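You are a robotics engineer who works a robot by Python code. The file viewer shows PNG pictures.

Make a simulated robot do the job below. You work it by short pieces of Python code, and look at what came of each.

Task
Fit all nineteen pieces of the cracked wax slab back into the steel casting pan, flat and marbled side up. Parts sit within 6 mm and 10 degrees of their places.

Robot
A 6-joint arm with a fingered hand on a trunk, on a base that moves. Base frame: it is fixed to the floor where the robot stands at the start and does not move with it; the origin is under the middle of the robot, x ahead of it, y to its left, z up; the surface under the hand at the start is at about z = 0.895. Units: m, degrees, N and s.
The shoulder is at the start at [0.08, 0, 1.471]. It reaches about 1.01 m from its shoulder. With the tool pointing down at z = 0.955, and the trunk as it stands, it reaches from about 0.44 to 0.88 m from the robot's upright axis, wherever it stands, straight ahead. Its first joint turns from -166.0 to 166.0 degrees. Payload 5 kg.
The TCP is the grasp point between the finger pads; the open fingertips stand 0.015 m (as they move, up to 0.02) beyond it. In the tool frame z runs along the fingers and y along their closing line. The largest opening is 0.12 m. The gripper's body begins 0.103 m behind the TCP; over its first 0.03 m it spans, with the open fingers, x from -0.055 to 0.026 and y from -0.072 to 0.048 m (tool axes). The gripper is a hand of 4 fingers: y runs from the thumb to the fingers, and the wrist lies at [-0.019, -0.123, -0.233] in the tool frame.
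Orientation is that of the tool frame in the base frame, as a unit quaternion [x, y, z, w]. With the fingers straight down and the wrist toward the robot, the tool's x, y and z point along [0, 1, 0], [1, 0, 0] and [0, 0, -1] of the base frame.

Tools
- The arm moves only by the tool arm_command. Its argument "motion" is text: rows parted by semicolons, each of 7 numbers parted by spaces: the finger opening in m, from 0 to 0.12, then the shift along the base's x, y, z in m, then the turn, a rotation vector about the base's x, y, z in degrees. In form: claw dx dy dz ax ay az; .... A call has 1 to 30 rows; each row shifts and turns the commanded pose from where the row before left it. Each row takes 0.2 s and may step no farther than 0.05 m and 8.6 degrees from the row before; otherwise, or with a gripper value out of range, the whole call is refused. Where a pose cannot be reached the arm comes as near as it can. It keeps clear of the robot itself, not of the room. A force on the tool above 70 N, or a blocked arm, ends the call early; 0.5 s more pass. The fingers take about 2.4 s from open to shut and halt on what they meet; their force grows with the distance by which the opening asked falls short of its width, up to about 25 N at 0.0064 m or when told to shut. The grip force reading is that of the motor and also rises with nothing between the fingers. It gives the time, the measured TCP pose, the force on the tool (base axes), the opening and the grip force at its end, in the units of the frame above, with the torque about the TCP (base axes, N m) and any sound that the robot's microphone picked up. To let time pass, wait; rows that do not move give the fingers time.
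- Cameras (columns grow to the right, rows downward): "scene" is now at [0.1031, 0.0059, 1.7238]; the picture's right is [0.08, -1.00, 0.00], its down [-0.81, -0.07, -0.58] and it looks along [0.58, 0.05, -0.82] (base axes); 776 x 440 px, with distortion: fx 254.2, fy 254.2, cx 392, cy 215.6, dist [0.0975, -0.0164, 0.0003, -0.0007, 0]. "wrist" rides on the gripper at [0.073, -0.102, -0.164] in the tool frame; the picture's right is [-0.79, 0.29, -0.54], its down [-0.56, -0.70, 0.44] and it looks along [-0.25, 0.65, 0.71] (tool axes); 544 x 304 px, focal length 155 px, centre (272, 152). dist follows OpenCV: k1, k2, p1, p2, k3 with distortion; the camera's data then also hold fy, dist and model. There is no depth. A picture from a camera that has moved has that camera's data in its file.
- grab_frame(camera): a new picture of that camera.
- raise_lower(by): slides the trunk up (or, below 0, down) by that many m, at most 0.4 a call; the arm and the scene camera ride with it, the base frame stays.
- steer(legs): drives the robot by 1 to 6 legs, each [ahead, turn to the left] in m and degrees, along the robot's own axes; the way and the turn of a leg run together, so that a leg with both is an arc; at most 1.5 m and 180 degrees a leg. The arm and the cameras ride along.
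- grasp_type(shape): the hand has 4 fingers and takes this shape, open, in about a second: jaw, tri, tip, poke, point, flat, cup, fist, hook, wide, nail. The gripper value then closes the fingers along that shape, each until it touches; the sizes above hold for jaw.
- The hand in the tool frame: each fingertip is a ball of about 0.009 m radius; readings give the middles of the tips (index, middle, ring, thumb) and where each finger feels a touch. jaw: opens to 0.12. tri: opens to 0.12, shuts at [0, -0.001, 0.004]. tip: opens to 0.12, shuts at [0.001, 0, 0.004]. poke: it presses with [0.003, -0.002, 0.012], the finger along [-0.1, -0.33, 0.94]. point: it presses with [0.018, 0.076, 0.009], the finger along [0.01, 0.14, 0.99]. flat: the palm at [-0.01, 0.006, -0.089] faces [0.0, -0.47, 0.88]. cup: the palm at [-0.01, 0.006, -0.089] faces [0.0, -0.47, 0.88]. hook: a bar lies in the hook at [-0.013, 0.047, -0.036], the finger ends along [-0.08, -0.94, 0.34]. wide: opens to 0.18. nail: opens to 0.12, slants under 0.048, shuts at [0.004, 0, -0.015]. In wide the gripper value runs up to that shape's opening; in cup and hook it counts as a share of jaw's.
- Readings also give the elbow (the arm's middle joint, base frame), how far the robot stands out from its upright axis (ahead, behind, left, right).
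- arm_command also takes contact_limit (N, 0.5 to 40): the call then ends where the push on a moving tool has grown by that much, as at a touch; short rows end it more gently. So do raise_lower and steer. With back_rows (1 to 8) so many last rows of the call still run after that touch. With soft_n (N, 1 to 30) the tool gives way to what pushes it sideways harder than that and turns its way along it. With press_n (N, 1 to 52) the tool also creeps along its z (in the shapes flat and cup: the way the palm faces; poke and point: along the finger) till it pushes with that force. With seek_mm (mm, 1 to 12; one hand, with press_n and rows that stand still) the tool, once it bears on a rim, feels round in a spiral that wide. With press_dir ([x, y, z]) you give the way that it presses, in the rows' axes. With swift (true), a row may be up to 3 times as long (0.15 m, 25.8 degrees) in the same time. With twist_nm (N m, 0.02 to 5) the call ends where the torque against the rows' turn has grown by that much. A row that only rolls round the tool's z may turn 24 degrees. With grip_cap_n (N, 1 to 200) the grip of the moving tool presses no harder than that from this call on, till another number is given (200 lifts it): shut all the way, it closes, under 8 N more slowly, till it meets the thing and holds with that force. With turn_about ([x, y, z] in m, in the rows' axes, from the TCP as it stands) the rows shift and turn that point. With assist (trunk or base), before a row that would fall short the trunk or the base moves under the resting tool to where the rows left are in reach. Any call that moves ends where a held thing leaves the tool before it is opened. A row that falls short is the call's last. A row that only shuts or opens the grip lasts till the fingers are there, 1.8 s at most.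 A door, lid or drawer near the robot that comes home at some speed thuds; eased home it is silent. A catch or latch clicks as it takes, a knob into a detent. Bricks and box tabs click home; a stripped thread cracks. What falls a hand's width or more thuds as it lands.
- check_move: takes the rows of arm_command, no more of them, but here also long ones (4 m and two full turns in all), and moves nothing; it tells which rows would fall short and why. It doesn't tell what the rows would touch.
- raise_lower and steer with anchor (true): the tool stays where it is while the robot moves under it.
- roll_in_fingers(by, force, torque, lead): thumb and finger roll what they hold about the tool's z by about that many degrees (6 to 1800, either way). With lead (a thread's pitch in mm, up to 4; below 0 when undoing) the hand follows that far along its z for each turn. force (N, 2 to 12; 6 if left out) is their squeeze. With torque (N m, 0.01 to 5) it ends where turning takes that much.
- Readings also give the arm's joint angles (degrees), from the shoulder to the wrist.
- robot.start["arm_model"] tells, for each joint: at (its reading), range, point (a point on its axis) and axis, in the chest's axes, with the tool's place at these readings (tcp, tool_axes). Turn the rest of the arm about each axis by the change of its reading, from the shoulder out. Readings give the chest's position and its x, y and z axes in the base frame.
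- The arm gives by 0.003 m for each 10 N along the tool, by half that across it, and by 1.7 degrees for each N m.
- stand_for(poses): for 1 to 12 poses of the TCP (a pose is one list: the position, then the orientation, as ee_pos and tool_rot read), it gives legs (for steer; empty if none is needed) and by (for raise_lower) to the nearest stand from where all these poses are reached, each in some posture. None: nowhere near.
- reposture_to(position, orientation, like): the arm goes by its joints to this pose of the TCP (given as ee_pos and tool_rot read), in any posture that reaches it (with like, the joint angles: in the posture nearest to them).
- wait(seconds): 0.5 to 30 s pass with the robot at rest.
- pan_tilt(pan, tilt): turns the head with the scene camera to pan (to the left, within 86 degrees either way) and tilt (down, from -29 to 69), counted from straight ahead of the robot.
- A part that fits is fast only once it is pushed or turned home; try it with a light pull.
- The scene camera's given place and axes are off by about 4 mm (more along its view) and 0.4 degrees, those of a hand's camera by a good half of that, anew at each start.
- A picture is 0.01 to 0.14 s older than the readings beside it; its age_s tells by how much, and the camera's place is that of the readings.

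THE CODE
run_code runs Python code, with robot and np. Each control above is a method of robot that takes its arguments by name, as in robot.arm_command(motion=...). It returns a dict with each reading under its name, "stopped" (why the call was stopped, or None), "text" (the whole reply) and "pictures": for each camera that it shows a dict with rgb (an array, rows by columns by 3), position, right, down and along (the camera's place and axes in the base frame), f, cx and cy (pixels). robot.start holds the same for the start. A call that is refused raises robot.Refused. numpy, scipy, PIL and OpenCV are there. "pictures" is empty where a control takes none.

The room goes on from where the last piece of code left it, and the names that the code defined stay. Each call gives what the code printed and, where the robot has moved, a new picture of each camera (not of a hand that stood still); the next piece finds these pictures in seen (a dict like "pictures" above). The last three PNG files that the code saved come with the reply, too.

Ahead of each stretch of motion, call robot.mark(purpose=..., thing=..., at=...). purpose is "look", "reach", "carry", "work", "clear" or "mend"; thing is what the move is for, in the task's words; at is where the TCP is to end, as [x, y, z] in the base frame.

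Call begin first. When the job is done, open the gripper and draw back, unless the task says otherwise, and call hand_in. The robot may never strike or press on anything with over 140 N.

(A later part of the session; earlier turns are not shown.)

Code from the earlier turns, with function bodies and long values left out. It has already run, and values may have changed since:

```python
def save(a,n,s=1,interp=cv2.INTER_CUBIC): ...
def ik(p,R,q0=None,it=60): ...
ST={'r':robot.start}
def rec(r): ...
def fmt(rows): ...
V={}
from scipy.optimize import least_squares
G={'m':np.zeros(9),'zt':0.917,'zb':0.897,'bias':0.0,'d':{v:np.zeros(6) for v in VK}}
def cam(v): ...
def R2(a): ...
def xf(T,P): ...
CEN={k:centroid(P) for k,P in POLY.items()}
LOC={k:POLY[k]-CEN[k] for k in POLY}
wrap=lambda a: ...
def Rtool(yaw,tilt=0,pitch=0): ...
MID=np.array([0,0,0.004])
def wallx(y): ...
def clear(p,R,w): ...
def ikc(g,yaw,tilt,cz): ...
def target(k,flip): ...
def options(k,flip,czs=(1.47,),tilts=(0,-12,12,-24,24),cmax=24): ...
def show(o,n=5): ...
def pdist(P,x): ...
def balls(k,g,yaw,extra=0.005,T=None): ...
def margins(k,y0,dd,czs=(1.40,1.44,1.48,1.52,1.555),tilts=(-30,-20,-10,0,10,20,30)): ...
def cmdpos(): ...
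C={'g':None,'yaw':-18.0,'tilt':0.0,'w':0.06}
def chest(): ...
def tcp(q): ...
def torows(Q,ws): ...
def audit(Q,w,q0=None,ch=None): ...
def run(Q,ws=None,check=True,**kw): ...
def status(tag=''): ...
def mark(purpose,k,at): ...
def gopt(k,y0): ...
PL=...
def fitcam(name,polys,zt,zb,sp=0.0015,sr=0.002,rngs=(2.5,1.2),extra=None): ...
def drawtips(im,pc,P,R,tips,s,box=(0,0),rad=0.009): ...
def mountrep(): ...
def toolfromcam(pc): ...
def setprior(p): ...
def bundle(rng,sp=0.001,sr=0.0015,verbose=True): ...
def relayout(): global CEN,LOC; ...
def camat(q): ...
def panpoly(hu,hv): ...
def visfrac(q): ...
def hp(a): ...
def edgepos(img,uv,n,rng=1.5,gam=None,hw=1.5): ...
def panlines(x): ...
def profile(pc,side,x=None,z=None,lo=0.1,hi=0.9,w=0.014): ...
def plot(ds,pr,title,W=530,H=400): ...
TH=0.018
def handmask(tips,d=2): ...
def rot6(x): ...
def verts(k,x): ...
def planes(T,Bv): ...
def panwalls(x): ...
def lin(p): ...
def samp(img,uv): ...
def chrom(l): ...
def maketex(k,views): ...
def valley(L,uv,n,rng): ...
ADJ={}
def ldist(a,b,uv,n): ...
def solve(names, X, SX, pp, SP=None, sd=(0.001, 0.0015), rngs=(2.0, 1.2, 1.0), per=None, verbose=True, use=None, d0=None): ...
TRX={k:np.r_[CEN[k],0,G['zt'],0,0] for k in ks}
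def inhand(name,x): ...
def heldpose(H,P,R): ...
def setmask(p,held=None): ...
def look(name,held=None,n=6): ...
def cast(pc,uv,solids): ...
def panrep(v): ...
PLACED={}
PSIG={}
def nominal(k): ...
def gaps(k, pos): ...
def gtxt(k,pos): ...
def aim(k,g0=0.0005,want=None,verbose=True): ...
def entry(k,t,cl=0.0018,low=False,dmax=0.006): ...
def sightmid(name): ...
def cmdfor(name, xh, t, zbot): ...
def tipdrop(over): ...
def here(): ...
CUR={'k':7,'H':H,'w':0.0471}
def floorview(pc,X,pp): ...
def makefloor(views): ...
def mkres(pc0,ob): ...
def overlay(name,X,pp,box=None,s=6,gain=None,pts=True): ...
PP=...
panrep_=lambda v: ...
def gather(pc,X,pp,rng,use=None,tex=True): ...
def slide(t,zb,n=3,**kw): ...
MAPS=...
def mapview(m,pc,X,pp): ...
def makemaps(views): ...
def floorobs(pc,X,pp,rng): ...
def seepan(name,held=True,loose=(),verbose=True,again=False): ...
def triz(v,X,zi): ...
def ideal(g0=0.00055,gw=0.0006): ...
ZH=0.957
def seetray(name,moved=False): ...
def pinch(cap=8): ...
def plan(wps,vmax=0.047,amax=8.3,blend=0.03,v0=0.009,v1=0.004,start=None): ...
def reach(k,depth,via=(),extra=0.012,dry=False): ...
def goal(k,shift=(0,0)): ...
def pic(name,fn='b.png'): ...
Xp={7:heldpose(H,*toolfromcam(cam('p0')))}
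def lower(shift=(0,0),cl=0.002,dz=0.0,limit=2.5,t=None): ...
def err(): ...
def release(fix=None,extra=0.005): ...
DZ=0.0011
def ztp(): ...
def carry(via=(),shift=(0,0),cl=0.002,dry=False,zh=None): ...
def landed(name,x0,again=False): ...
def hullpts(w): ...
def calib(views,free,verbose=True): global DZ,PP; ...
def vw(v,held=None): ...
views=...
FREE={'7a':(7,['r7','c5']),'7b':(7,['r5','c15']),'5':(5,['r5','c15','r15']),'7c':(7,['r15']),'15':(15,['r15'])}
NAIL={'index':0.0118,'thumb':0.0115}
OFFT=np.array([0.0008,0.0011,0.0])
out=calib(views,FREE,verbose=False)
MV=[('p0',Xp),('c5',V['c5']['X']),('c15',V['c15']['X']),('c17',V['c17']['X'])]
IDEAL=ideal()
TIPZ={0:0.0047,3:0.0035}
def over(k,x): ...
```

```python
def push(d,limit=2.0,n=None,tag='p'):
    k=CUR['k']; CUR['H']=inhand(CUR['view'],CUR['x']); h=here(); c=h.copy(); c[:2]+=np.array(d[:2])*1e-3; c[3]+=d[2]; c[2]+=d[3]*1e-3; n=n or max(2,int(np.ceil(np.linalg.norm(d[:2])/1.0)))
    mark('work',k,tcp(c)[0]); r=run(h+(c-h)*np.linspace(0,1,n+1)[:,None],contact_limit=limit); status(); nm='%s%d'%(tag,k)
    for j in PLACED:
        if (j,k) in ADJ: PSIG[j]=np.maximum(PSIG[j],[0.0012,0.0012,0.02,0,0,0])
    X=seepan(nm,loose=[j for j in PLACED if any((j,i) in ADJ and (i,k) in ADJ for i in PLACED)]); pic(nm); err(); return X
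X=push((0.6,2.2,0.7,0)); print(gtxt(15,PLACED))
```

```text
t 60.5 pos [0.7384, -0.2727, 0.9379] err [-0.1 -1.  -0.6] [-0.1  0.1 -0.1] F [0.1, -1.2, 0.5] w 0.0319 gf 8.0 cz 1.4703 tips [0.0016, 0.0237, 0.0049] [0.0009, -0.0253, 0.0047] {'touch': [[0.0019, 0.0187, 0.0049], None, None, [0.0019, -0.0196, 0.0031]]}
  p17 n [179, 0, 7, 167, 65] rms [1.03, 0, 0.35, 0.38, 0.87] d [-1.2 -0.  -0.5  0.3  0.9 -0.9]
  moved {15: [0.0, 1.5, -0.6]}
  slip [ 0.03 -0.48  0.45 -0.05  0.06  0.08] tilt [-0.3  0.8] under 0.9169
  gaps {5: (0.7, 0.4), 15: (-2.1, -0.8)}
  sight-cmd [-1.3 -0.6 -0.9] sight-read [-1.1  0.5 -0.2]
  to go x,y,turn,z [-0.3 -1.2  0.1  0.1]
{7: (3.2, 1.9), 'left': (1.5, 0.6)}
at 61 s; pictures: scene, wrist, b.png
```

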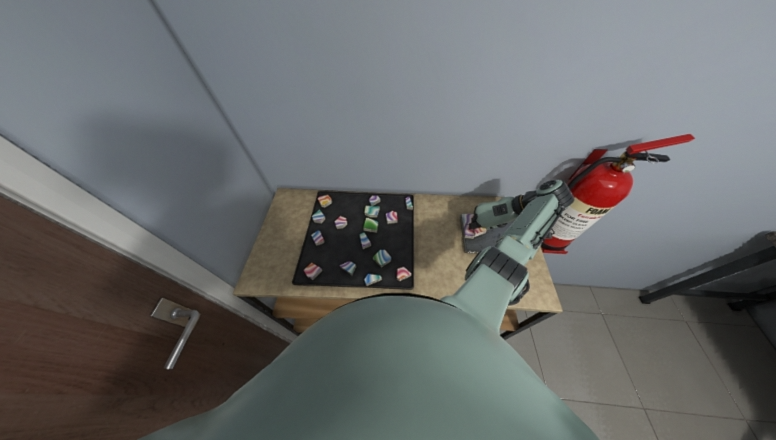

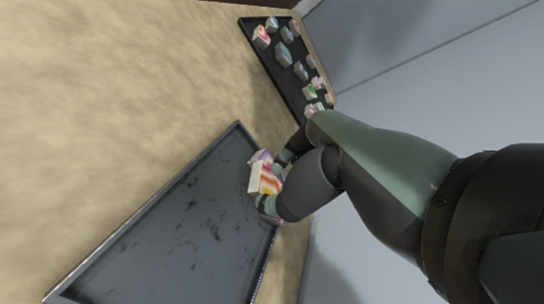

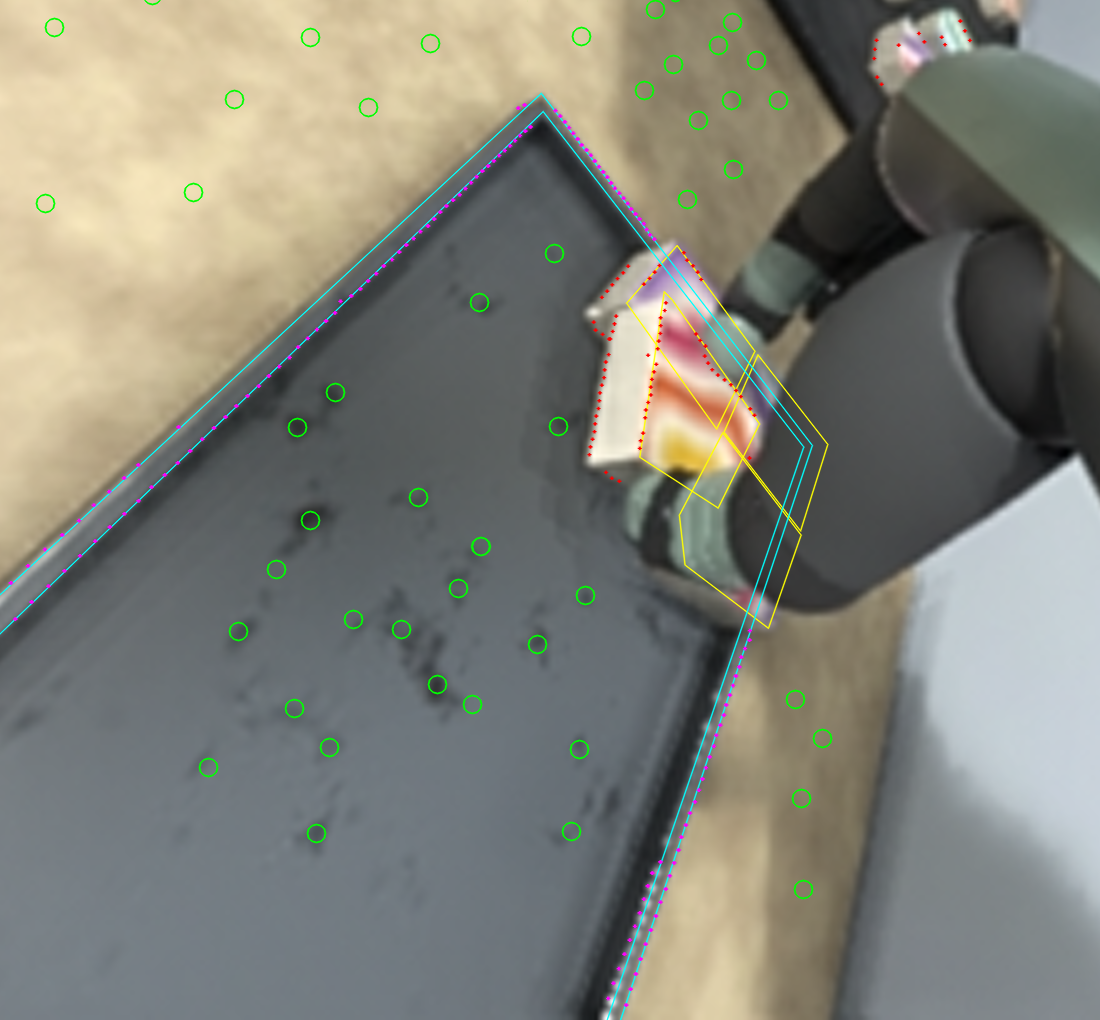

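```python
X=release(fix=(0,-1.3,0,0)); 
for k in PLACED: print(k,gtxt(k,PLACED))
```

```text
t 62.2 pos [0.7376, -0.2735, 0.9385] err [-0.9 -0.5 -0. ] [-0.2  0.2 -0.1] F [-0.5, 0.7, 0.1] w 0.0416 gf 0.1 cz 1.4703 tips [0.0, 0.0301, 0.0057] [-0.0001, -0.031, 0.004] {'mean force': [0.14, -0.29, 0.34]}
  r17 n [222, 21, 8, 166, 63] rms [1.0, 1.09, 0.38, 0.38, 0.76] d [-1.7 -0.1 -1.1  0.5 -0.5 -0.9]
  moved {15: [-0.1, 0.6, 0.5]}
  sight-cmd [-2.  -0.4 -1. ] sight-read [-1.   0.1 -1. ]
  landed 17 shift [-0.4 -0.9  1.4] free fit dz,tilt [ 0.7 -0.6  0.6] +- [0.8 0.7 0.7] gaps {5: (0.6, 1.1), 15: (0.4, 2.4)} off nominal [ 0.9 -0.4] 1.2
7 {5: (0.6, 0.9), 15: (2.1, 3.1), 'left': (0.6, 1.4), 'back': (0.2, 0.3)}
5 {7: (0.9, 0.6), 17: (1.1, 0.6), 'back': (0.9, -0.5)}
15 {7: (3.1, 2.1), 17: (2.4, 0.4), 'left': (0.7, 0.2)}
17 {5: (0.6, 1.1), 15: (0.4, 2.4)}
at 62 s; pictures: scene, wrist, b.png
```

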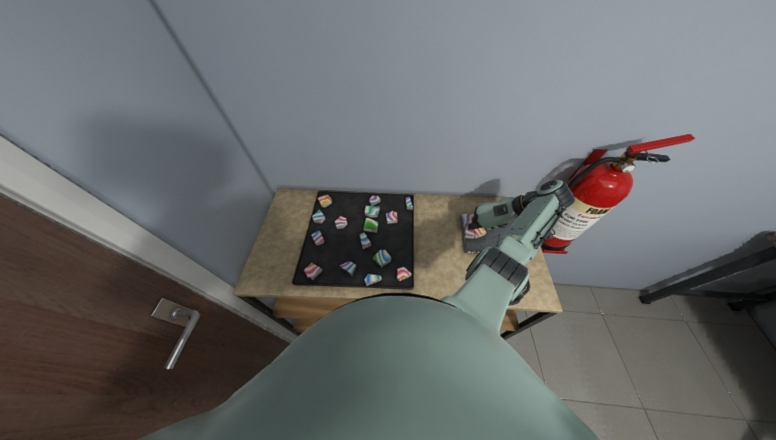

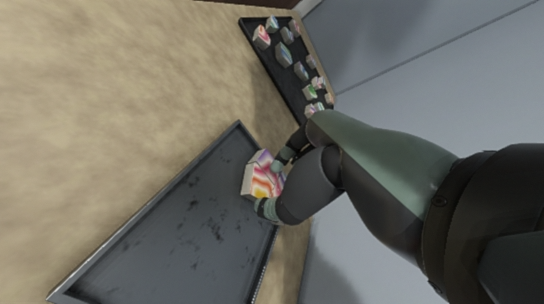

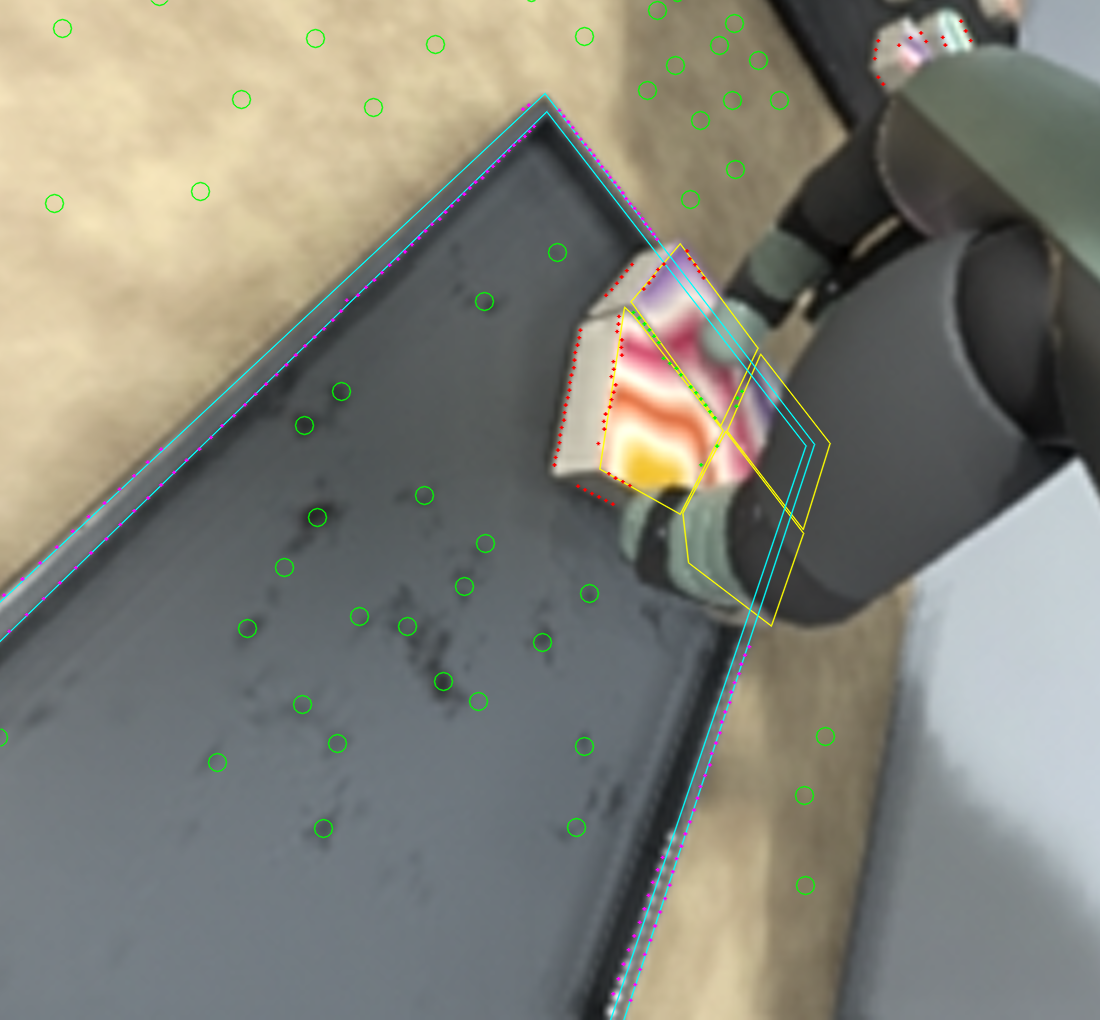

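```python
def trunk(by,purpose,k,**kw):
    z0=chest()[2]; mark(purpose,k,tcp(here())[0]+[0,0,by]); r=rec(robot.raise_lower(by=by,**kw)); C['g']=cmdpos()+Rtool(C['yaw'],C['tilt'])@MID; print('trunk',round(chest()[2]-z0,4),r['stopped']); status(); return r
r=trunk(0.052,'clear',17)
def reach(k,depth,via=(),extra=0.012,dry=False):
    y0,tl=PL[k]; g=gopt(k,y0); a=xf(TRX[k][:3],g['c'])+OFFT[:2]; z=G['zt']-depth; h=here(); w=g['w']+extra
    wps=([np.r_[h[:2],ZH,h[3:]]] if h[2]<ZH-0.002 else [])+[np.array(v,float) for v in via]+[np.r_[a,ZH,y0,tl],np.r_[a,z,y0,tl]]
    Q=plan(wps,blend=0.025); ws=np.where(np.arange(len(Q)-1)<3,C['w'],w if abs(w-C['w'])>0.0031 else C['w'])
    au=audit(Q,w); print('reach',k,{x:float(au[x]) for x in au if x!='q'},'g',round(g['ang']),round(g['w']*1e3),'open',ws[-1].round(4))
    if dry: return Q
    CUR.clear(); CUR.update(k=k,g=g,w=g['w'],depth=depth); mark('reach',k,tcp(Q[-1])[0]); r=run(Q,ws); status(); return r
Q=reach(12,0.0028,dry=True)
r=reach(12,0.0028); X=pinch(); CUR['turn']=146
Q=carry(dry=True,shift=(0,-0.0008))
```

```text
trunk 0.0527 None
 t 63.4 pos [0.738, -0.2744, 0.99] err [-0.4 -1.6 -0.2] [-0.2  0.2 -0.1] F [0.5, -0.7, 0.0] w 0.0434 gf 0.0 cz 1.523 tips [0.0016, 0.0314, 0.0053] [-0.0001, -0.031, 0.004] {}
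reach 12 {'n': 25.0, 'mg': 9.6, 'at': 1.0, 'cl': 87.0, 'clat': 0.0, 'dq': 12.9} g 9 26 open 0.0378
reach 12 {'n': 25.0, 'mg': 9.6, 'at': 1.0, 'cl': 87.0, 'clat': 0.0, 'dq': 12.9} g 9 26 open 0.0378
 t 68.8 pos [0.6644, 0.1437, 0.9198] err [0.8 0.8 0.6] [-0.1 -0.   0.2] F [-0.5, 0.1, -0.9] w 0.0405 gf 0.1 cz 1.523 tips [0.0005, 0.0279, 0.0056] [-0.0002, -0.0289, 0.0027] {}
  o12 n [717, 0, 9, 0, 0] rms [0.86, 0, 0.79, 0, 0] d [ 0.   1.   0.9  0.2  0.7 -0.7]
  sight-cmd [0.2 1.4 1.2] sight-read [-0.6  0.6  0.6]
  correct [-1.  -2.5 -1.2]
 t 70.6 pos [0.6621, 0.1416, 0.9182] err [-0.5  1.2  0.1] [-0.1 -0.1  0.2] F [1.3, -0.6, 0.6] w 0.0258 gf 7.7 cz 1.523 tips [0.0009, 0.0188, 0.0039] [0.0, -0.0208, 0.0026] {'touch': [[-0.0007, 0.0127, 0.0045], None, None, [-0.0014, -0.0125, 0.003]]}
  g12 n [681, 0, 9, 0, 0] rms [0.94, 0, 0.83, 0, 0] d [ 0.6  0.8  1.2 -0.1  0.9 -1.5]
  sight-cmd [-0.   1.4  1.3] sight-read [0.5 0.2 1.1]
  piece moved [ 0.17 -1.4   1.1 ] +- [0.17 0.33 0.95]
  in hand [-1.3  1.3  1.3] depth index, thumb [2.6, 1.3]
entry [-2.1 -0.5] {15: (0.5, 1.4), 'left': (1.9, 1.9), 'front': (0.7, 0.5)}
  release underside 0.9079 {'index': {'rim'}}
carry 12 {'n': 23.0, 'mg': 6.7, 'at': 21.0, 'cl': 129.2, 'clat': 23.0, 'dq': 13.8} [ 0.684  -0.2387  0.9422 82.3738  0.    ]
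at 71 s; pictures: scene, wrist, a.png
```

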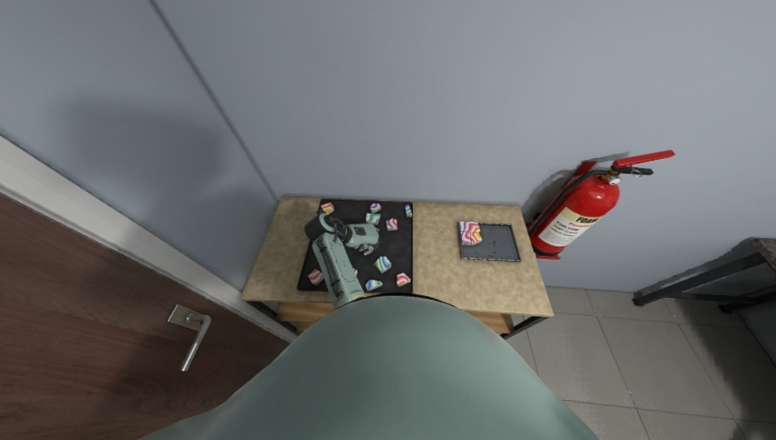

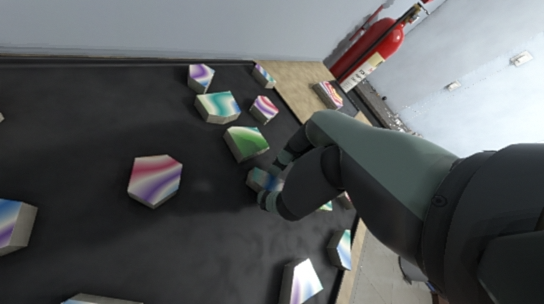

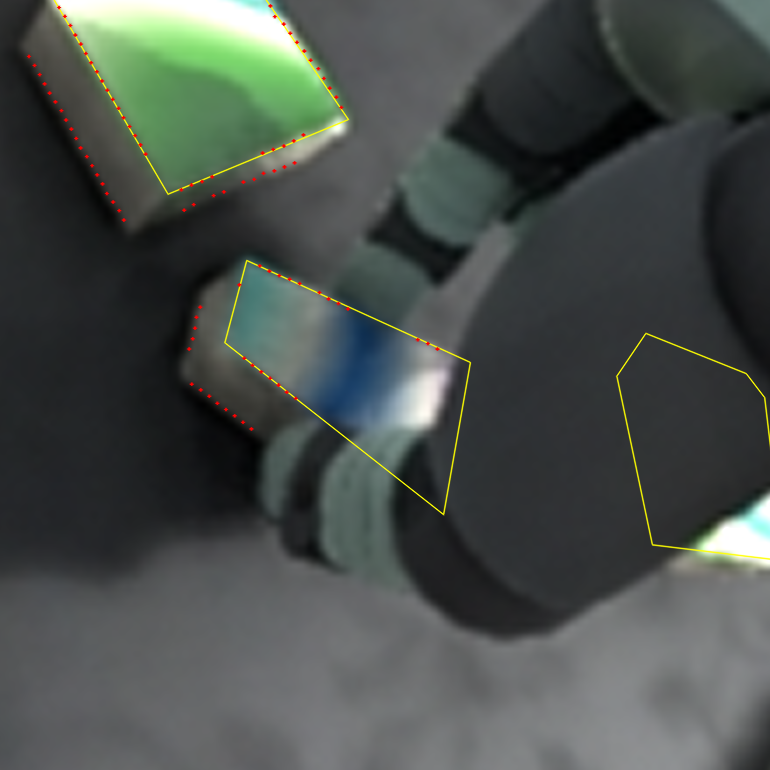

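```python
_over=over
def over(k,x):
    zb,ov=_over(k,x); return max(zb,CUR.get('zmin',0)),ov
CUR['zmin']=0.9118; OFFP=np.array([0.0018,0.0006,0.0006])
X=carry(shift=(0,-0.0008))
```

```text
entry [-3.5  0.2] {15: (2.0, 2.9), 'left': (1.1, 1.1), 'front': (-0.7, -0.9)}
  release underside 0.9118 {'index': {'rim'}}
carry 12 {'n': 23.0, 'mg': 6.4, 'at': 21.0, 'cl': 131.5, 'clat': 23.0, 'dq': 13.8} [ 0.6824 -0.237   0.942  82.3738  0.    ]
 t 75.7 pos [0.684, -0.2374, 0.946] err [ 1.6 -0.4  0. ] [-0.1  0.4  0.1] F [-0.7, -0.4, 0.0] w 0.0259 gf 8.4 cz 1.523 tips [0.0009, 0.0188, 0.0039] [0.0014, -0.0208, 0.003] {'touch': [[0.0002, 0.0133, 0.0042], None, None, [0.0001, -0.0133, 0.0032]]}
  c12 n [294, 7, 11, 120, 44] rms [1.2, 0.56, 0.43, 0.31, 1.16] d [-1.9 -1.2 -0.2  1.4 -1.5  0.8]
  slip [-0.29 -0.29 -1.08 -0.03 -0.14  0.14] tilt [-0.2  0.4] under 0.9267
  gaps {15: (1.6, 2.0), 'left': (2.4, 1.3), 'front': (0.1, -0.4)}
  sight-cmd [-0.9 -1.1  0.1] sight-read [-2.5 -0.7  0. ]
at 76 s; pictures: scene, wrist, b.png
```

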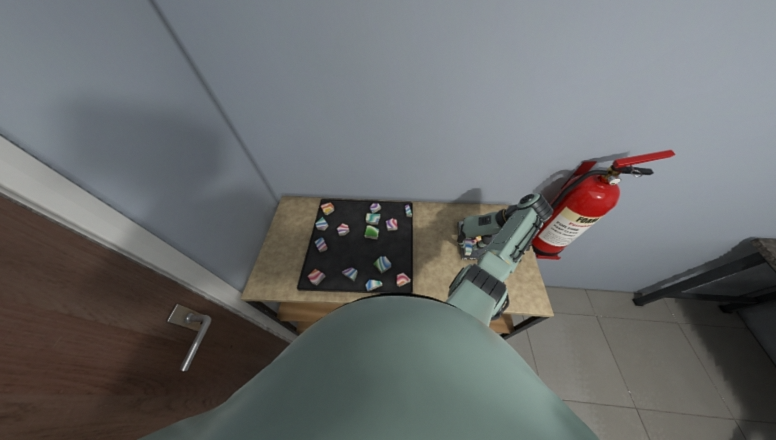

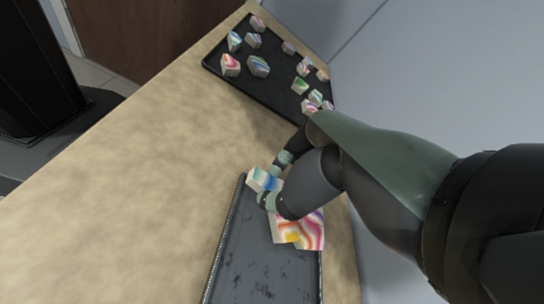

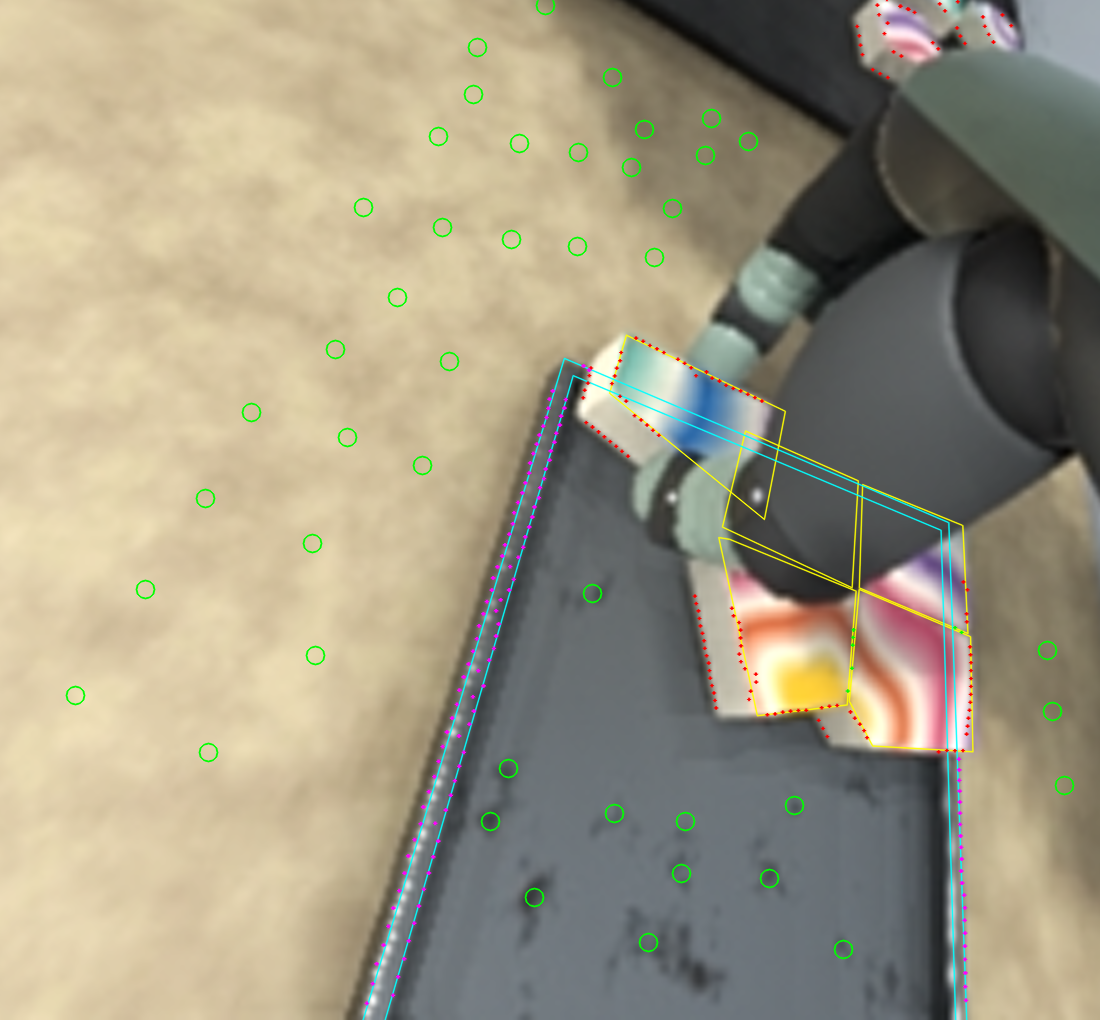

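```python
def resolve(held=True):
    # pieces that the held one has pushed out of sight: move them as little as contact demands
    k=CUR['k']; js=list(PLACED); x0={j:PLACED[j].copy() for j in js}
    def res(x):
        pos={j:x0[j][:3]+x[3*i:3*i+3]*[1e-3,1e-3,1/57.3] for i,j in enumerate(js)}; r=list(x*np.tile([0.15,0.15,0.1],len(js)))
        if held: pos[k]=CUR['x'][:3]
        for j in js:
            for i,v in gaps(j,pos).items():
                if isinstance(i,str) or i>j or (held and i==k): r+=[min(0,g*1e3+0.25) for g in v[:2]]
        return np.array(r)
    x=least_squares(res,np.zeros(3*len(js))).x.reshape(-1,3); mv={}
    for j,d in zip(js,x):
        if np.abs(d).max()>0.2: PLACED[j][:3]+=d*[1e-3,1e-3,1/57.3]; PSIG[j]=np.maximum(PSIG[j],[0.0008,0.0008,0.02,0,0,0]); mv[j]=d.round(1).tolist()
    if mv: print('  pushed by contact',mv)
CUR['H']=inhand(CUR['view'],CUR['x'])
X=lower(shift=(0.0005,-0.0008)); resolve(); print(gtxt(15,PLACED))
```

```text
entry [-4.   0.2] {15: (2.0, 2.9), 'left': (1.1, 1.0), 'front': (-0.7, -0.9)}
  underside 0.9118 {'index': {'rim'}} gaps at goal {15: (-2.1, -1.1), 'left': (1.5, 1.4), 'front': (3.3, 3.1)}
 t 77.5 pos [0.6861, -0.2373, 0.9309] err [ 0.2 -0.8 -0.2] [ 0.2  0.2 -0.1] F [0.0, 0.0, 0.3] w 0.0258 gf 8.5 cz 1.523 tips [0.0009, 0.0188, 0.0039] [0.0014, -0.0206, 0.0015] {'touch': [[0.0001, 0.0131, 0.0038], None, None, [-0.0003, -0.0129, 0.0034]]}
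  s12 n [297, 13, 12, 117, 42] rms [1.21, 0.39, 0.43, 0.6, 1.33] d [-0.6  0.1 -0.5 -0.3 -0.   0.2]
  moved {7: [0.4, 0.7, 0.2]}
  slip [ 0.19 -0.2   0.16  0.01 -0.08 -0.06] tilt [-0.2  0.3] under 0.9111
  gaps {15: (-2.6, -1.7), 'left': (0.9, 0.7), 'front': (4.0, 3.7)}
  sight-cmd [-0.5 -0.3 -0.6] sight-read [-0.7  0.5 -0.5]
  to go x,y,turn,z [-0.5 -0.6  0.1  0.7]
  pushed by contact {5: [-0.4, -0.0, 0.2], 15: [1.9, -0.1, 1.3]}
{7: (1.0, 0.8), 17: (1.8, 1.0), 'left': (0.3, 0.9)}
at 78 s; pictures: scene, wrist, b.png
```

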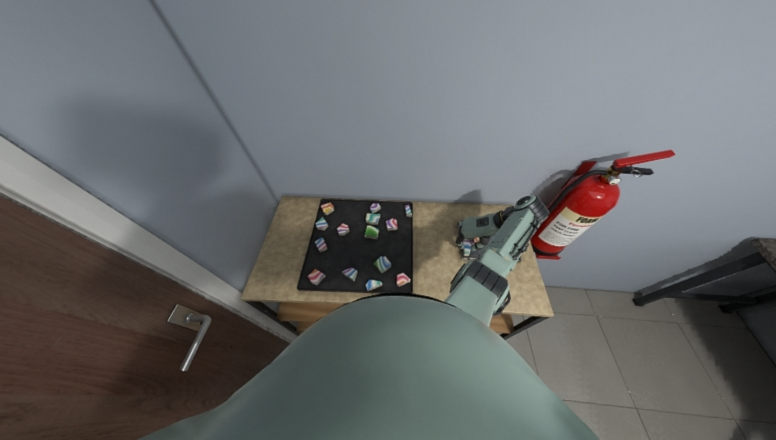

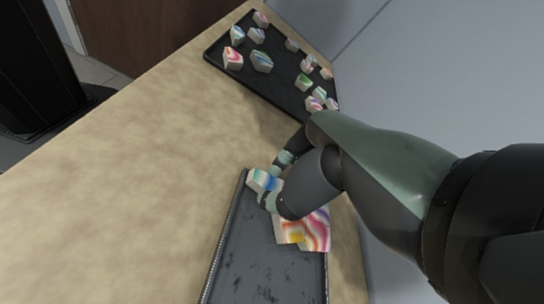

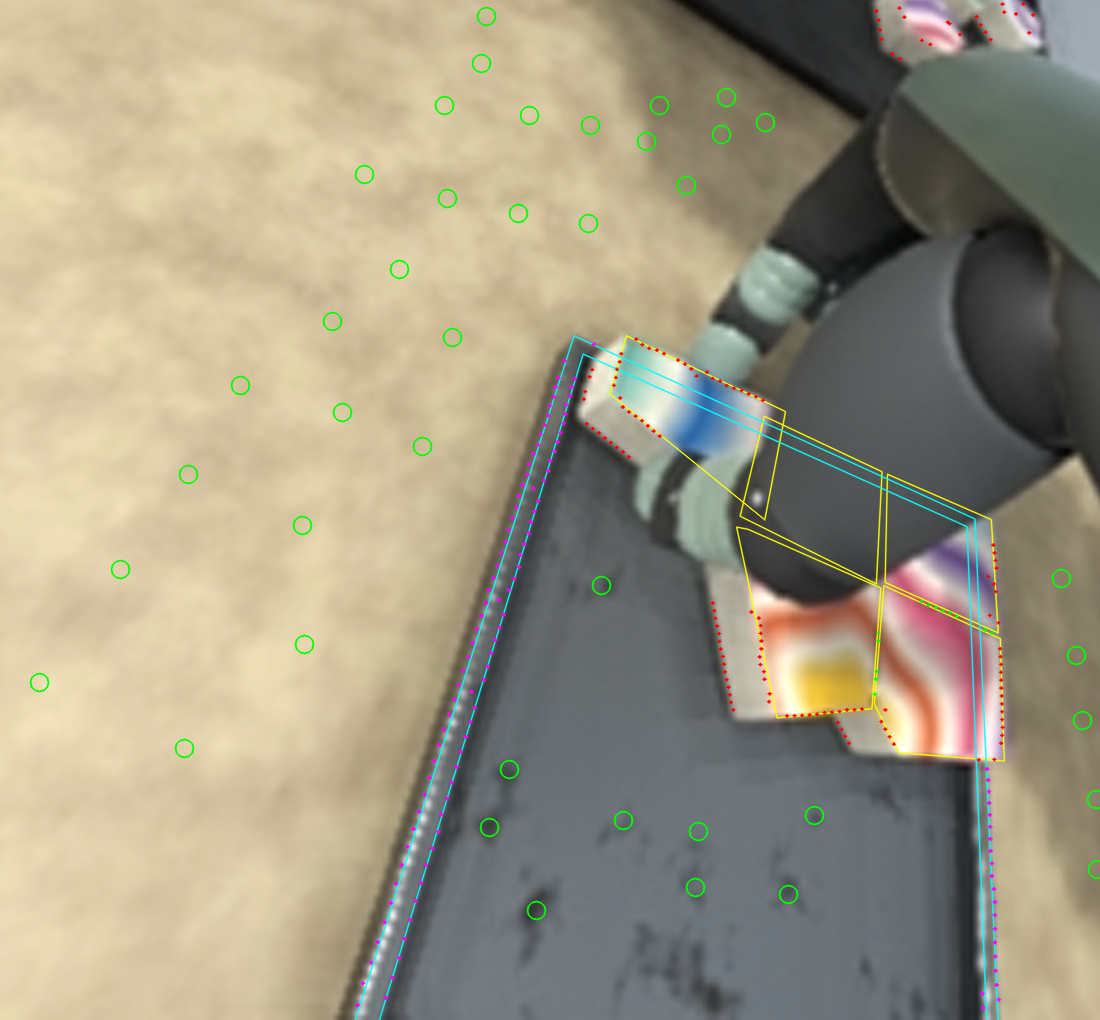

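```python
X=release(fix=(-0.6,-0.5,0,-2.0))
for k in PLACED: print(k,gtxt(k,PLACED))
Q=reach(4,0.0025,dry=True)
```

```text
t 79.4 pos [0.6858, -0.2388, 0.9291] err [ 0.5 -1.8  0. ] [ 0.   0.2 -0.1] F [0.1, -0.5, 0.7] w 0.0293 gf 0.1 cz 1.523 tips [0.0013, 0.0236, 0.0048] [-0.0002, -0.0236, 0.0022] {'mean force': [-0.03, 0.18, -0.27]}
  r12 n [329, 13, 13, 103, 40] rms [1.13, 0.93, 0.4, 0.35, 1.2] d [-1.  -0.5 -0.   1.  -0.2  0.1]
  moved {5: [0.3, 0.0, -0.2]}
  sight-cmd [-0.7 -1.2  0.1] sight-read [-1.2  0.6  0.1]
  landed 12 shift [-0.2 -1.5  0.7] free fit dz,tilt [-0.4 -0.2 -1. ] +- [1.9 1.7 1.8] gaps {15: (0.2, 0.8), 'left': (2.5, 3.0), 'front': (2.9, 2.9)} off nominal [ 1.7 -1.8] 0.6
7 {5: (1.1, 1.4), 15: (0.8, 1.0), 'left': (-0.2, 0.6), 'back': (0.1, 0.1)}
5 {7: (1.4, 1.1), 17: (1.0, 0.6), 'back': (0.8, -0.6)}
15 {7: (1.0, 0.8), 17: (1.9, 1.1), 12: (0.8, 0.2), 'left': (0.3, 0.9)}
17 {5: (0.6, 1.0), 15: (1.1, 1.9)}
12 {15: (0.2, 0.8), 'left': (2.5, 3.0), 'front': (2.9, 2.9)}
reach 4 {'n': 17.0, 'mg': -99.0, 'at': 4.0, 'cl': 128.5, 'clat': 0.0, 'dq': 6.9} g 13 41 open 0.0534
at 79 s; pictures: scene, wrist, b.png
```

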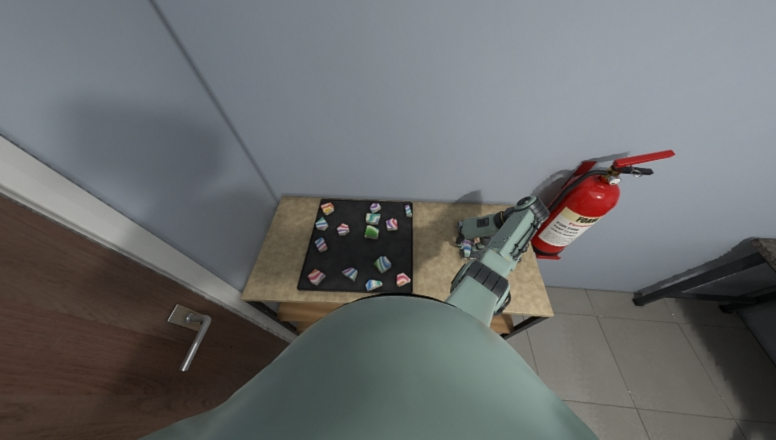

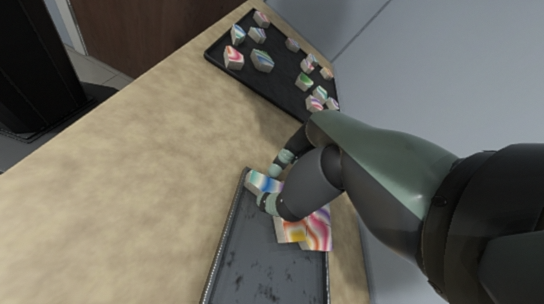

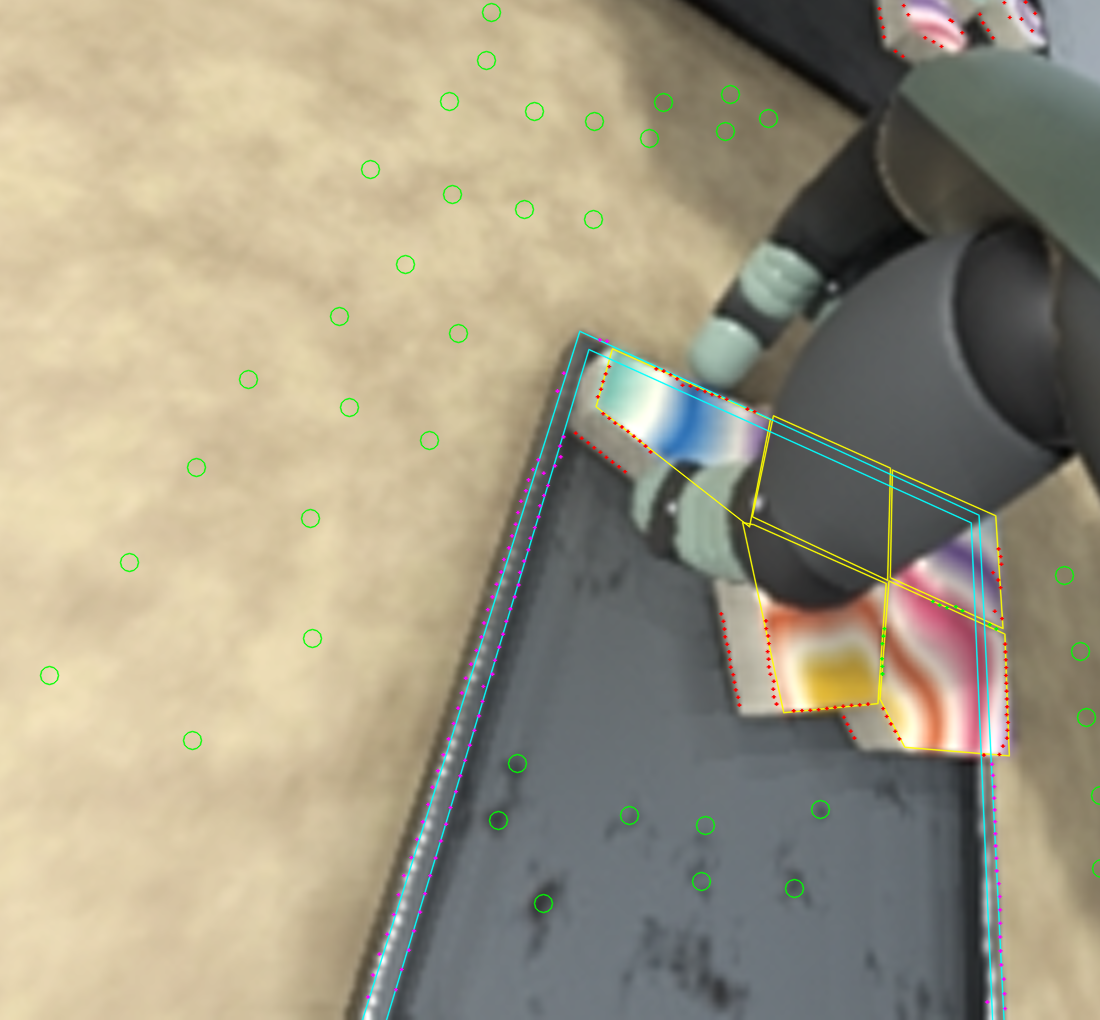

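```python
def route(pre,post,w,need=7.0,clmin=0.004):
    # pre/post: waypoints before and after the level stretch; bows the stretch only as far as joints and wall demand
    a=np.array(pre[-1] if pre else here(),float); b=np.array(post[0],float); m=(a+b)/2; rad=m[:2]-[0.19,0]; rad/=np.linalg.norm(rad); best=None
    qa=ik(tcp(a)[0]-chest(),tcp(a)[1],ST['r']['joint angles'])[0]
    opts=sorted([(dr,dy) for dr in (0,0.025,-0.025,0.05,-0.05,0.08,-0.08) for dy in (0,-10,10,-20,20,-35,35)],key=lambda o:abs(o[0])/0.025+abs(o[1])/12)
    for dr,dy in opts:
        via=[] if dr==0 and dy==0 else [m+np.r_[rad*dr,0,dy,0]]
        bl=[0]+[0.025]*len(pre)+[0.25]*len(via)+[0.025]*len(post); Q=plan(list(pre)+via+list(post),blend=bl); au=audit(Q,w)
        sc=min(au['mg'],need)-max(0,clmin*1e3-au['cl'])*2-max(0,au['dq']-16)*0.5
        if best is None or sc>best[0]+0.7: best=(sc,Q,au,(dr,dy))
        if sc>=need-0.01: break
    print('  route',best[3],{x:float(best[2][x]) for x in best[2] if x!='q'}); return best[1]
def reach(k,depth,extra=0.012,dry=False,zh=None):
    y0,tl=PL[k]; g=gopt(k,y0); a=xf(TRX[k][:3],g['c'])+OFFT[:2]; z=G['zt']-depth; h=here(); w=g['w']+extra; zh=zh or ZH
    Q=route([np.r_[h[:2],ZH,h[3:]]] if h[2]<ZH-0.002 else [],[np.r_[a,zh,y0,tl],np.r_[a,z,y0,tl]],w); ws=np.where(np.arange(len(Q)-1)<3,C['w'],w if abs(w-C['w'])>0.0031 else C['w'])
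    print('reach',k,'g',round(g['ang']),round(g['w']*1e3),'open',ws[-1].round(4))
    if dry: return Q
    CUR.clear(); CUR.update(k=k,g=g,w=g['w'],depth=depth); mark('reach',k,tcp(Q[-1])[0]); r=run(Q,ws); status(); return r
def carry(shift=(0,0),cl=0.002,dry=False,zh=None):
    k=CUR['k']; t=goal(k,shift); zb,ov=over(k,t); low=zb<PP[6]+0.0015; e=entry(k,t,cl,low=low); CUR.update(t=t,e=e,low=low); print('  release underside %.4f'%zb,ov)
    c=cmdfor(CUR['view'],CUR['x'],e,ztp()+0.0055); c[:3]+=OFFP-(V[CUR['view']]['C'][:3]-sightmid(CUR['view'])); dy=wrap(c[3]-C['yaw']); c[3]=C['yaw']+dy
    if 'turn' in CUR: c[3]=C['yaw']+dy+360*np.round((CUR['turn']-dy)/360)
    h=here(); Q=route([np.r_[h[:2],zh or ZH,h[3:]]],[np.r_[c[:2],ZH+0.002,c[3:]],c],CUR['w']); print('carry',k,c.round(4))
    if dry: return Q
    mark('carry',k,tcp(c)[0]); r=run(Q); status(); X=seepan('c%d'%k); pic('c%d'%k)
    CUR['H']=inhand(CUR['view'],CUR['x']); return X
for y0 in (144,150,156,159):
    g=gopt(4,y0); print(y0,round(g['ang']),round(g['off']*1e3,1),round(g['vd']*1e3,1),g['e'],[round(ikc(np.r_[CEN[4],z],y0,tl,1.523)[0],1) for z in (0.915,0.95) for tl in (0,-8,-16)],[round(ikc(np.r_[IDEAL[4][:2],0.94],y0-234,tl,1.523)[0],1) for tl in (0,-8,-16)],[round(1e3*clear(*tcp(np.r_[IDEAL[4][:2],0.93,y0-234,tl]),0.05)) for tl in (0,-8,-16)])
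```

```text
144 13 0.1 3.9 (0, 3) [np.float64(4.5), np.float64(7.7), np.float64(11.7), -99, np.float64(3.3), np.float64(7.4)] [np.float64(26.6), np.float64(12.8), -99] [29, 7, -14]
150 14 1.7 0.0 (-1, 3) [np.float64(2.3), np.float64(5.1), np.float64(8.6), -99, np.float64(0.6), np.float64(4.3)] [np.float64(30.5), np.float64(18.9), np.float64(-1.7)] [40, 18, -3]
156 7 3.4 3.8 (1, 3) [np.float64(0.2), np.float64(2.7), np.float64(5.7), -99, -99, np.float64(1.3)] [np.float64(33.9), np.float64(24.0), np.float64(9.1)] [52, 29, 9]
159 5 1.4 3.5 (1, 3) [-99, np.float64(1.5), np.float64(4.3), -99, -99, -99] [np.float64(35.4), np.float64(26.3), np.float64(13.0)] [58, 36, 15]
at 79 s; pictures: none, as the robot has not moved
```

```python
def ev(k,y0,dd,tl,cz):
    g=gopt(k,y0); a=xf(TRX[k][:3],g['c']); b=xf(IDEAL[k],g['c'])
    return '%d/%d %d/%d cl %d %d'%(ikc(np.r_[a,0.915],y0,tl,cz)[0],ikc(np.r_[a,0.953],y0,tl,cz)[0],ikc(np.r_[b,0.928],y0+dd,tl,cz)[0],ikc(np.r_[b,0.958],y0+dd,tl,cz)[0],1e3*clear(*tcp(np.r_[a,0.915,y0,tl]),g['w']+0.012),1e3*clear(*tcp(np.r_[b,0.93,y0+dd,tl]),g['w']+0.006))
for k,y0,dd,tls in ((4,144,-234,(0,-4,-8)),(1,36,-122,(-12,-18,-24)),(19,27,-184,(0,8,16)),(8,-27,-75,(0,)),(18,-75,76,(12,18,24)),(3,123,-130,(0,)),(16,102,-200,(0,-6)),(6,-66,29,(0,)),(9,-54,-41,(8,14,20)),(9,54,-41,(-24,-30)),(10,84,-88,(0,)),(2,60,-161,(0,)),(14,12,-25,(0,)),(11,-93,98,(0,8))):
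    for tl in tls: print(k,y0,tl,' | '.join(ev(k,y0,dd,tl,cz) for cz in (1.50,1.523,1.55)))
```

```text
4 144 0 1/-99 29/29 cl 160 31 | 4/-99 24/30 cl 160 31 | 8/3 17/25 cl 160 31
4 144 -4 3/-99 23/28 cl 164 19 | 6/1 18/25 cl 164 19 | 9/4 10/19 cl 164 19
4 144 -8 4/0 16/23 cl 169 8 | 7/3 9/18 cl 169 8 | 11/6 -1/10 cl 169 8
1 36 -12 30/37 27/23 cl 0 47 | 25/33 25/26 cl 0 47 | 18/28 18/25 cl 0 47
1 36 -18 30/37 20/21 cl 5 32 | 25/33 14/21 cl 5 32 | 18/28 4/14 cl 5 32
1 36 -24 29/36 6/15 cl 10 18 | 24/32 -6/8 cl 10 18 | 17/27 -99/-3 cl 10 18
19 27 0 26/20 6/0 cl 291 49 | 29/23 -4/4 cl 291 49 | 34/27 -99/-2 cl 291 49
19 27 8 29/24 5/0 cl 287 61 | 33/27 9/4 cl 287 61 | 37/31 -1/9 cl 287 61
19 27 16 25/20 6/2 cl 284 72 | 28/23 10/5 cl 284 72 | 31/26 9/9 cl 284 72
8 -27 0 24/18 17/13 cl 217 119 | 27/21 20/16 cl 217 119 | 31/25 23/19 cl 217 119
18 -75 12 35/29 7/16 cl 23 64 | 33/32 -2/10 cl 23 64 | 27/35 -99/0 cl 23 64
18 -75 18 39/34 -99/4 cl 41 59 | 38/37 -99/-8 cl 41 59 | 32/40 -99/-99 cl 41 59
18 -75 24 43/38 -99/-99 cl 51 54 | 42/41 -99/-99 cl 51 54 | 36/44 -99/-99 cl 51 54
3 123 0 16/11 36/41 cl 98 82 | 20/14 32/38 cl 98 82 | 18/18 26/33 cl 98 82
16 102 0 16/12 29/25 cl 34 67 | 9/15 30/28 cl 34 67 | -3/13 24/30 cl 34 67
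16 102 -6 18/13 26/23 cl 59 50 | 21/16 21/26 cl 59 50 | 13/20 14/22 cl 59 50
6 -66 0 15/10 47/42 cl 110 146 | 19/13 51/46 cl 110 146 | 21/17 53/50 cl 110 146
9 -54 8 33/33 29/25 cl 17 159 | 29/36 32/28 cl 17 159 | 22/31 36/32 cl 17 159
9 -54 14 39/37 34/30 cl 21 178 | 34/40 37/33 cl 21 178 | 28/37 41/37 cl 21 178
9 -54 20 43/41 39/35 cl 25 197 | 39/45 43/38 cl 25 197 | 33/41 47/42 cl 25 197
9 54 -24 46/52 48/44 cl 6 191 | 42/49 52/47 cl 6 191 | 37/44 56/51 cl 6 191
9 54 -30 49/54 47/42 cl 13 193 | 44/51 50/46 cl 13 193 | 39/46 55/50 cl 13 193
10 84 0 24/24 23/29 cl 47 39 | 19/27 17/24 cl 47 39 | 11/22 9/18 cl 47 39
2 60 0 41/42 26/22 cl 73 102 | 37/43 29/25 cl 73 102 | 31/39 33/29 cl 73 102
14 12 0 21/15 43/38 cl 322 136 | 24/18 46/42 cl 322 136 | 29/22 50/46 cl 322 136
11 -93 0 5/0 39/35 cl 66 86 | 8/3 36/38 cl 66 86 | 13/7 31/37 cl 66 86
11 -93 8 8/3 31/32 cl 90 79 | 11/6 26/32 cl 90 79 | 15/10 20/27 cl 90 79
at 79 s; pictures: none, as the robot has not moved
```

```python
PL[4]=(144,-5); PL[1]=(36,-19); PL[19]=(27,12); PL[18]=(-75,10); PL[9]=(-54,8); PL[11]=(-93,3)
Q=reach(4,0.0025,dry=True,zh=0.950); print(robot.check_move(motion=fmt(torows(Q,0.05)))['text'][:60])
r=reach(4,0.0025,zh=0.950); X=pinch(); CUR['turn']=-234
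Q=carry(dry=True,shift=(-0.001,0),zh=0.950)
```

```text
route (0.025, -20) {'n': 17.0, 'mg': 2.2, 'at': 13.0, 'cl': 128.5, 'clat': 0.0, 'dq': 7.6}
reach 4 g 13 41 open 0.0534
every row is in reach
fingertips at the last pose, as now be
  route (0.025, -20) {'n': 17.0, 'mg': 2.2, 'at': 13.0, 'cl': 128.5, 'clat': 0.0, 'dq': 7.6}
reach 4 g 13 41 open 0.0534
 t 83.2 pos [0.5361, 0.3005, 0.9201] err [ 0.5 -0.8  0.6] [ 0.  -0.   0.2] F [-0.5, -0.1, 0.2] w 0.0527 gf 0.0 cz 1.5214 tips [0.0009, 0.0352, 0.0049] [-0.0006, -0.0371, 0.0035] {}
  o4 n [375, 0, 4, 0, 0] rms [0.89, 0, 0.74, 0, 0] d [ 1.7 -1.7  0.1 -0.7  0.9 -1. ]
  sight-cmd [ 1.9 -2.2  0.3] sight-read [ 1.4 -1.4 -0.3]
  correct [-2.7  1.1 -0.3]
 t 84.9 pos [0.5337, 0.3024, 0.9189] err [ 0.8 -0.  -0.3] [ 0.1 -0.1  0.1] F [1.3, -0.1, -0.1] w 0.037 gf 8.0 cz 1.5214 tips [0.0007, 0.026, 0.0047] [0.0, -0.0293, 0.0035] {'touch': [[0.0022, 0.0197, 0.0047], None, None, [0.0028, -0.0213, 0.0039]]}
  g4 n [350, 0, 4, 0, 0] rms [0.84, 0, 0.78, 0, 0] d [ 1.2 -1.3  0.5 -1.1  0.7 -1. ]
  sight-cmd [ 1.6 -1.4  0.2] sight-read [ 0.8 -1.4  0.5]
  piece moved [-1.2   0.23  0.5 ] +- [0.13 0.17 0.38]
  in hand [ 2.7 -0.4  1.2] depth index, thumb [3.3, 2.1]
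entry [ 0.3 -1.7] {5: (2.0, 2.2), 'back': (1.3, 1.4)}
  release underside 0.9171 {'thumb': {5}}
  route (0, 0) {'n': 33.0, 'mg': 2.7, 'at': 2.0, 'cl': 15.7, 'clat': 33.0, 'dq': 7.9}
carry 4 [  0.786   -0.3133   0.9421 -90.8071  -5.    ]
at 85 s; pictures: scene, wrist, a.png
```

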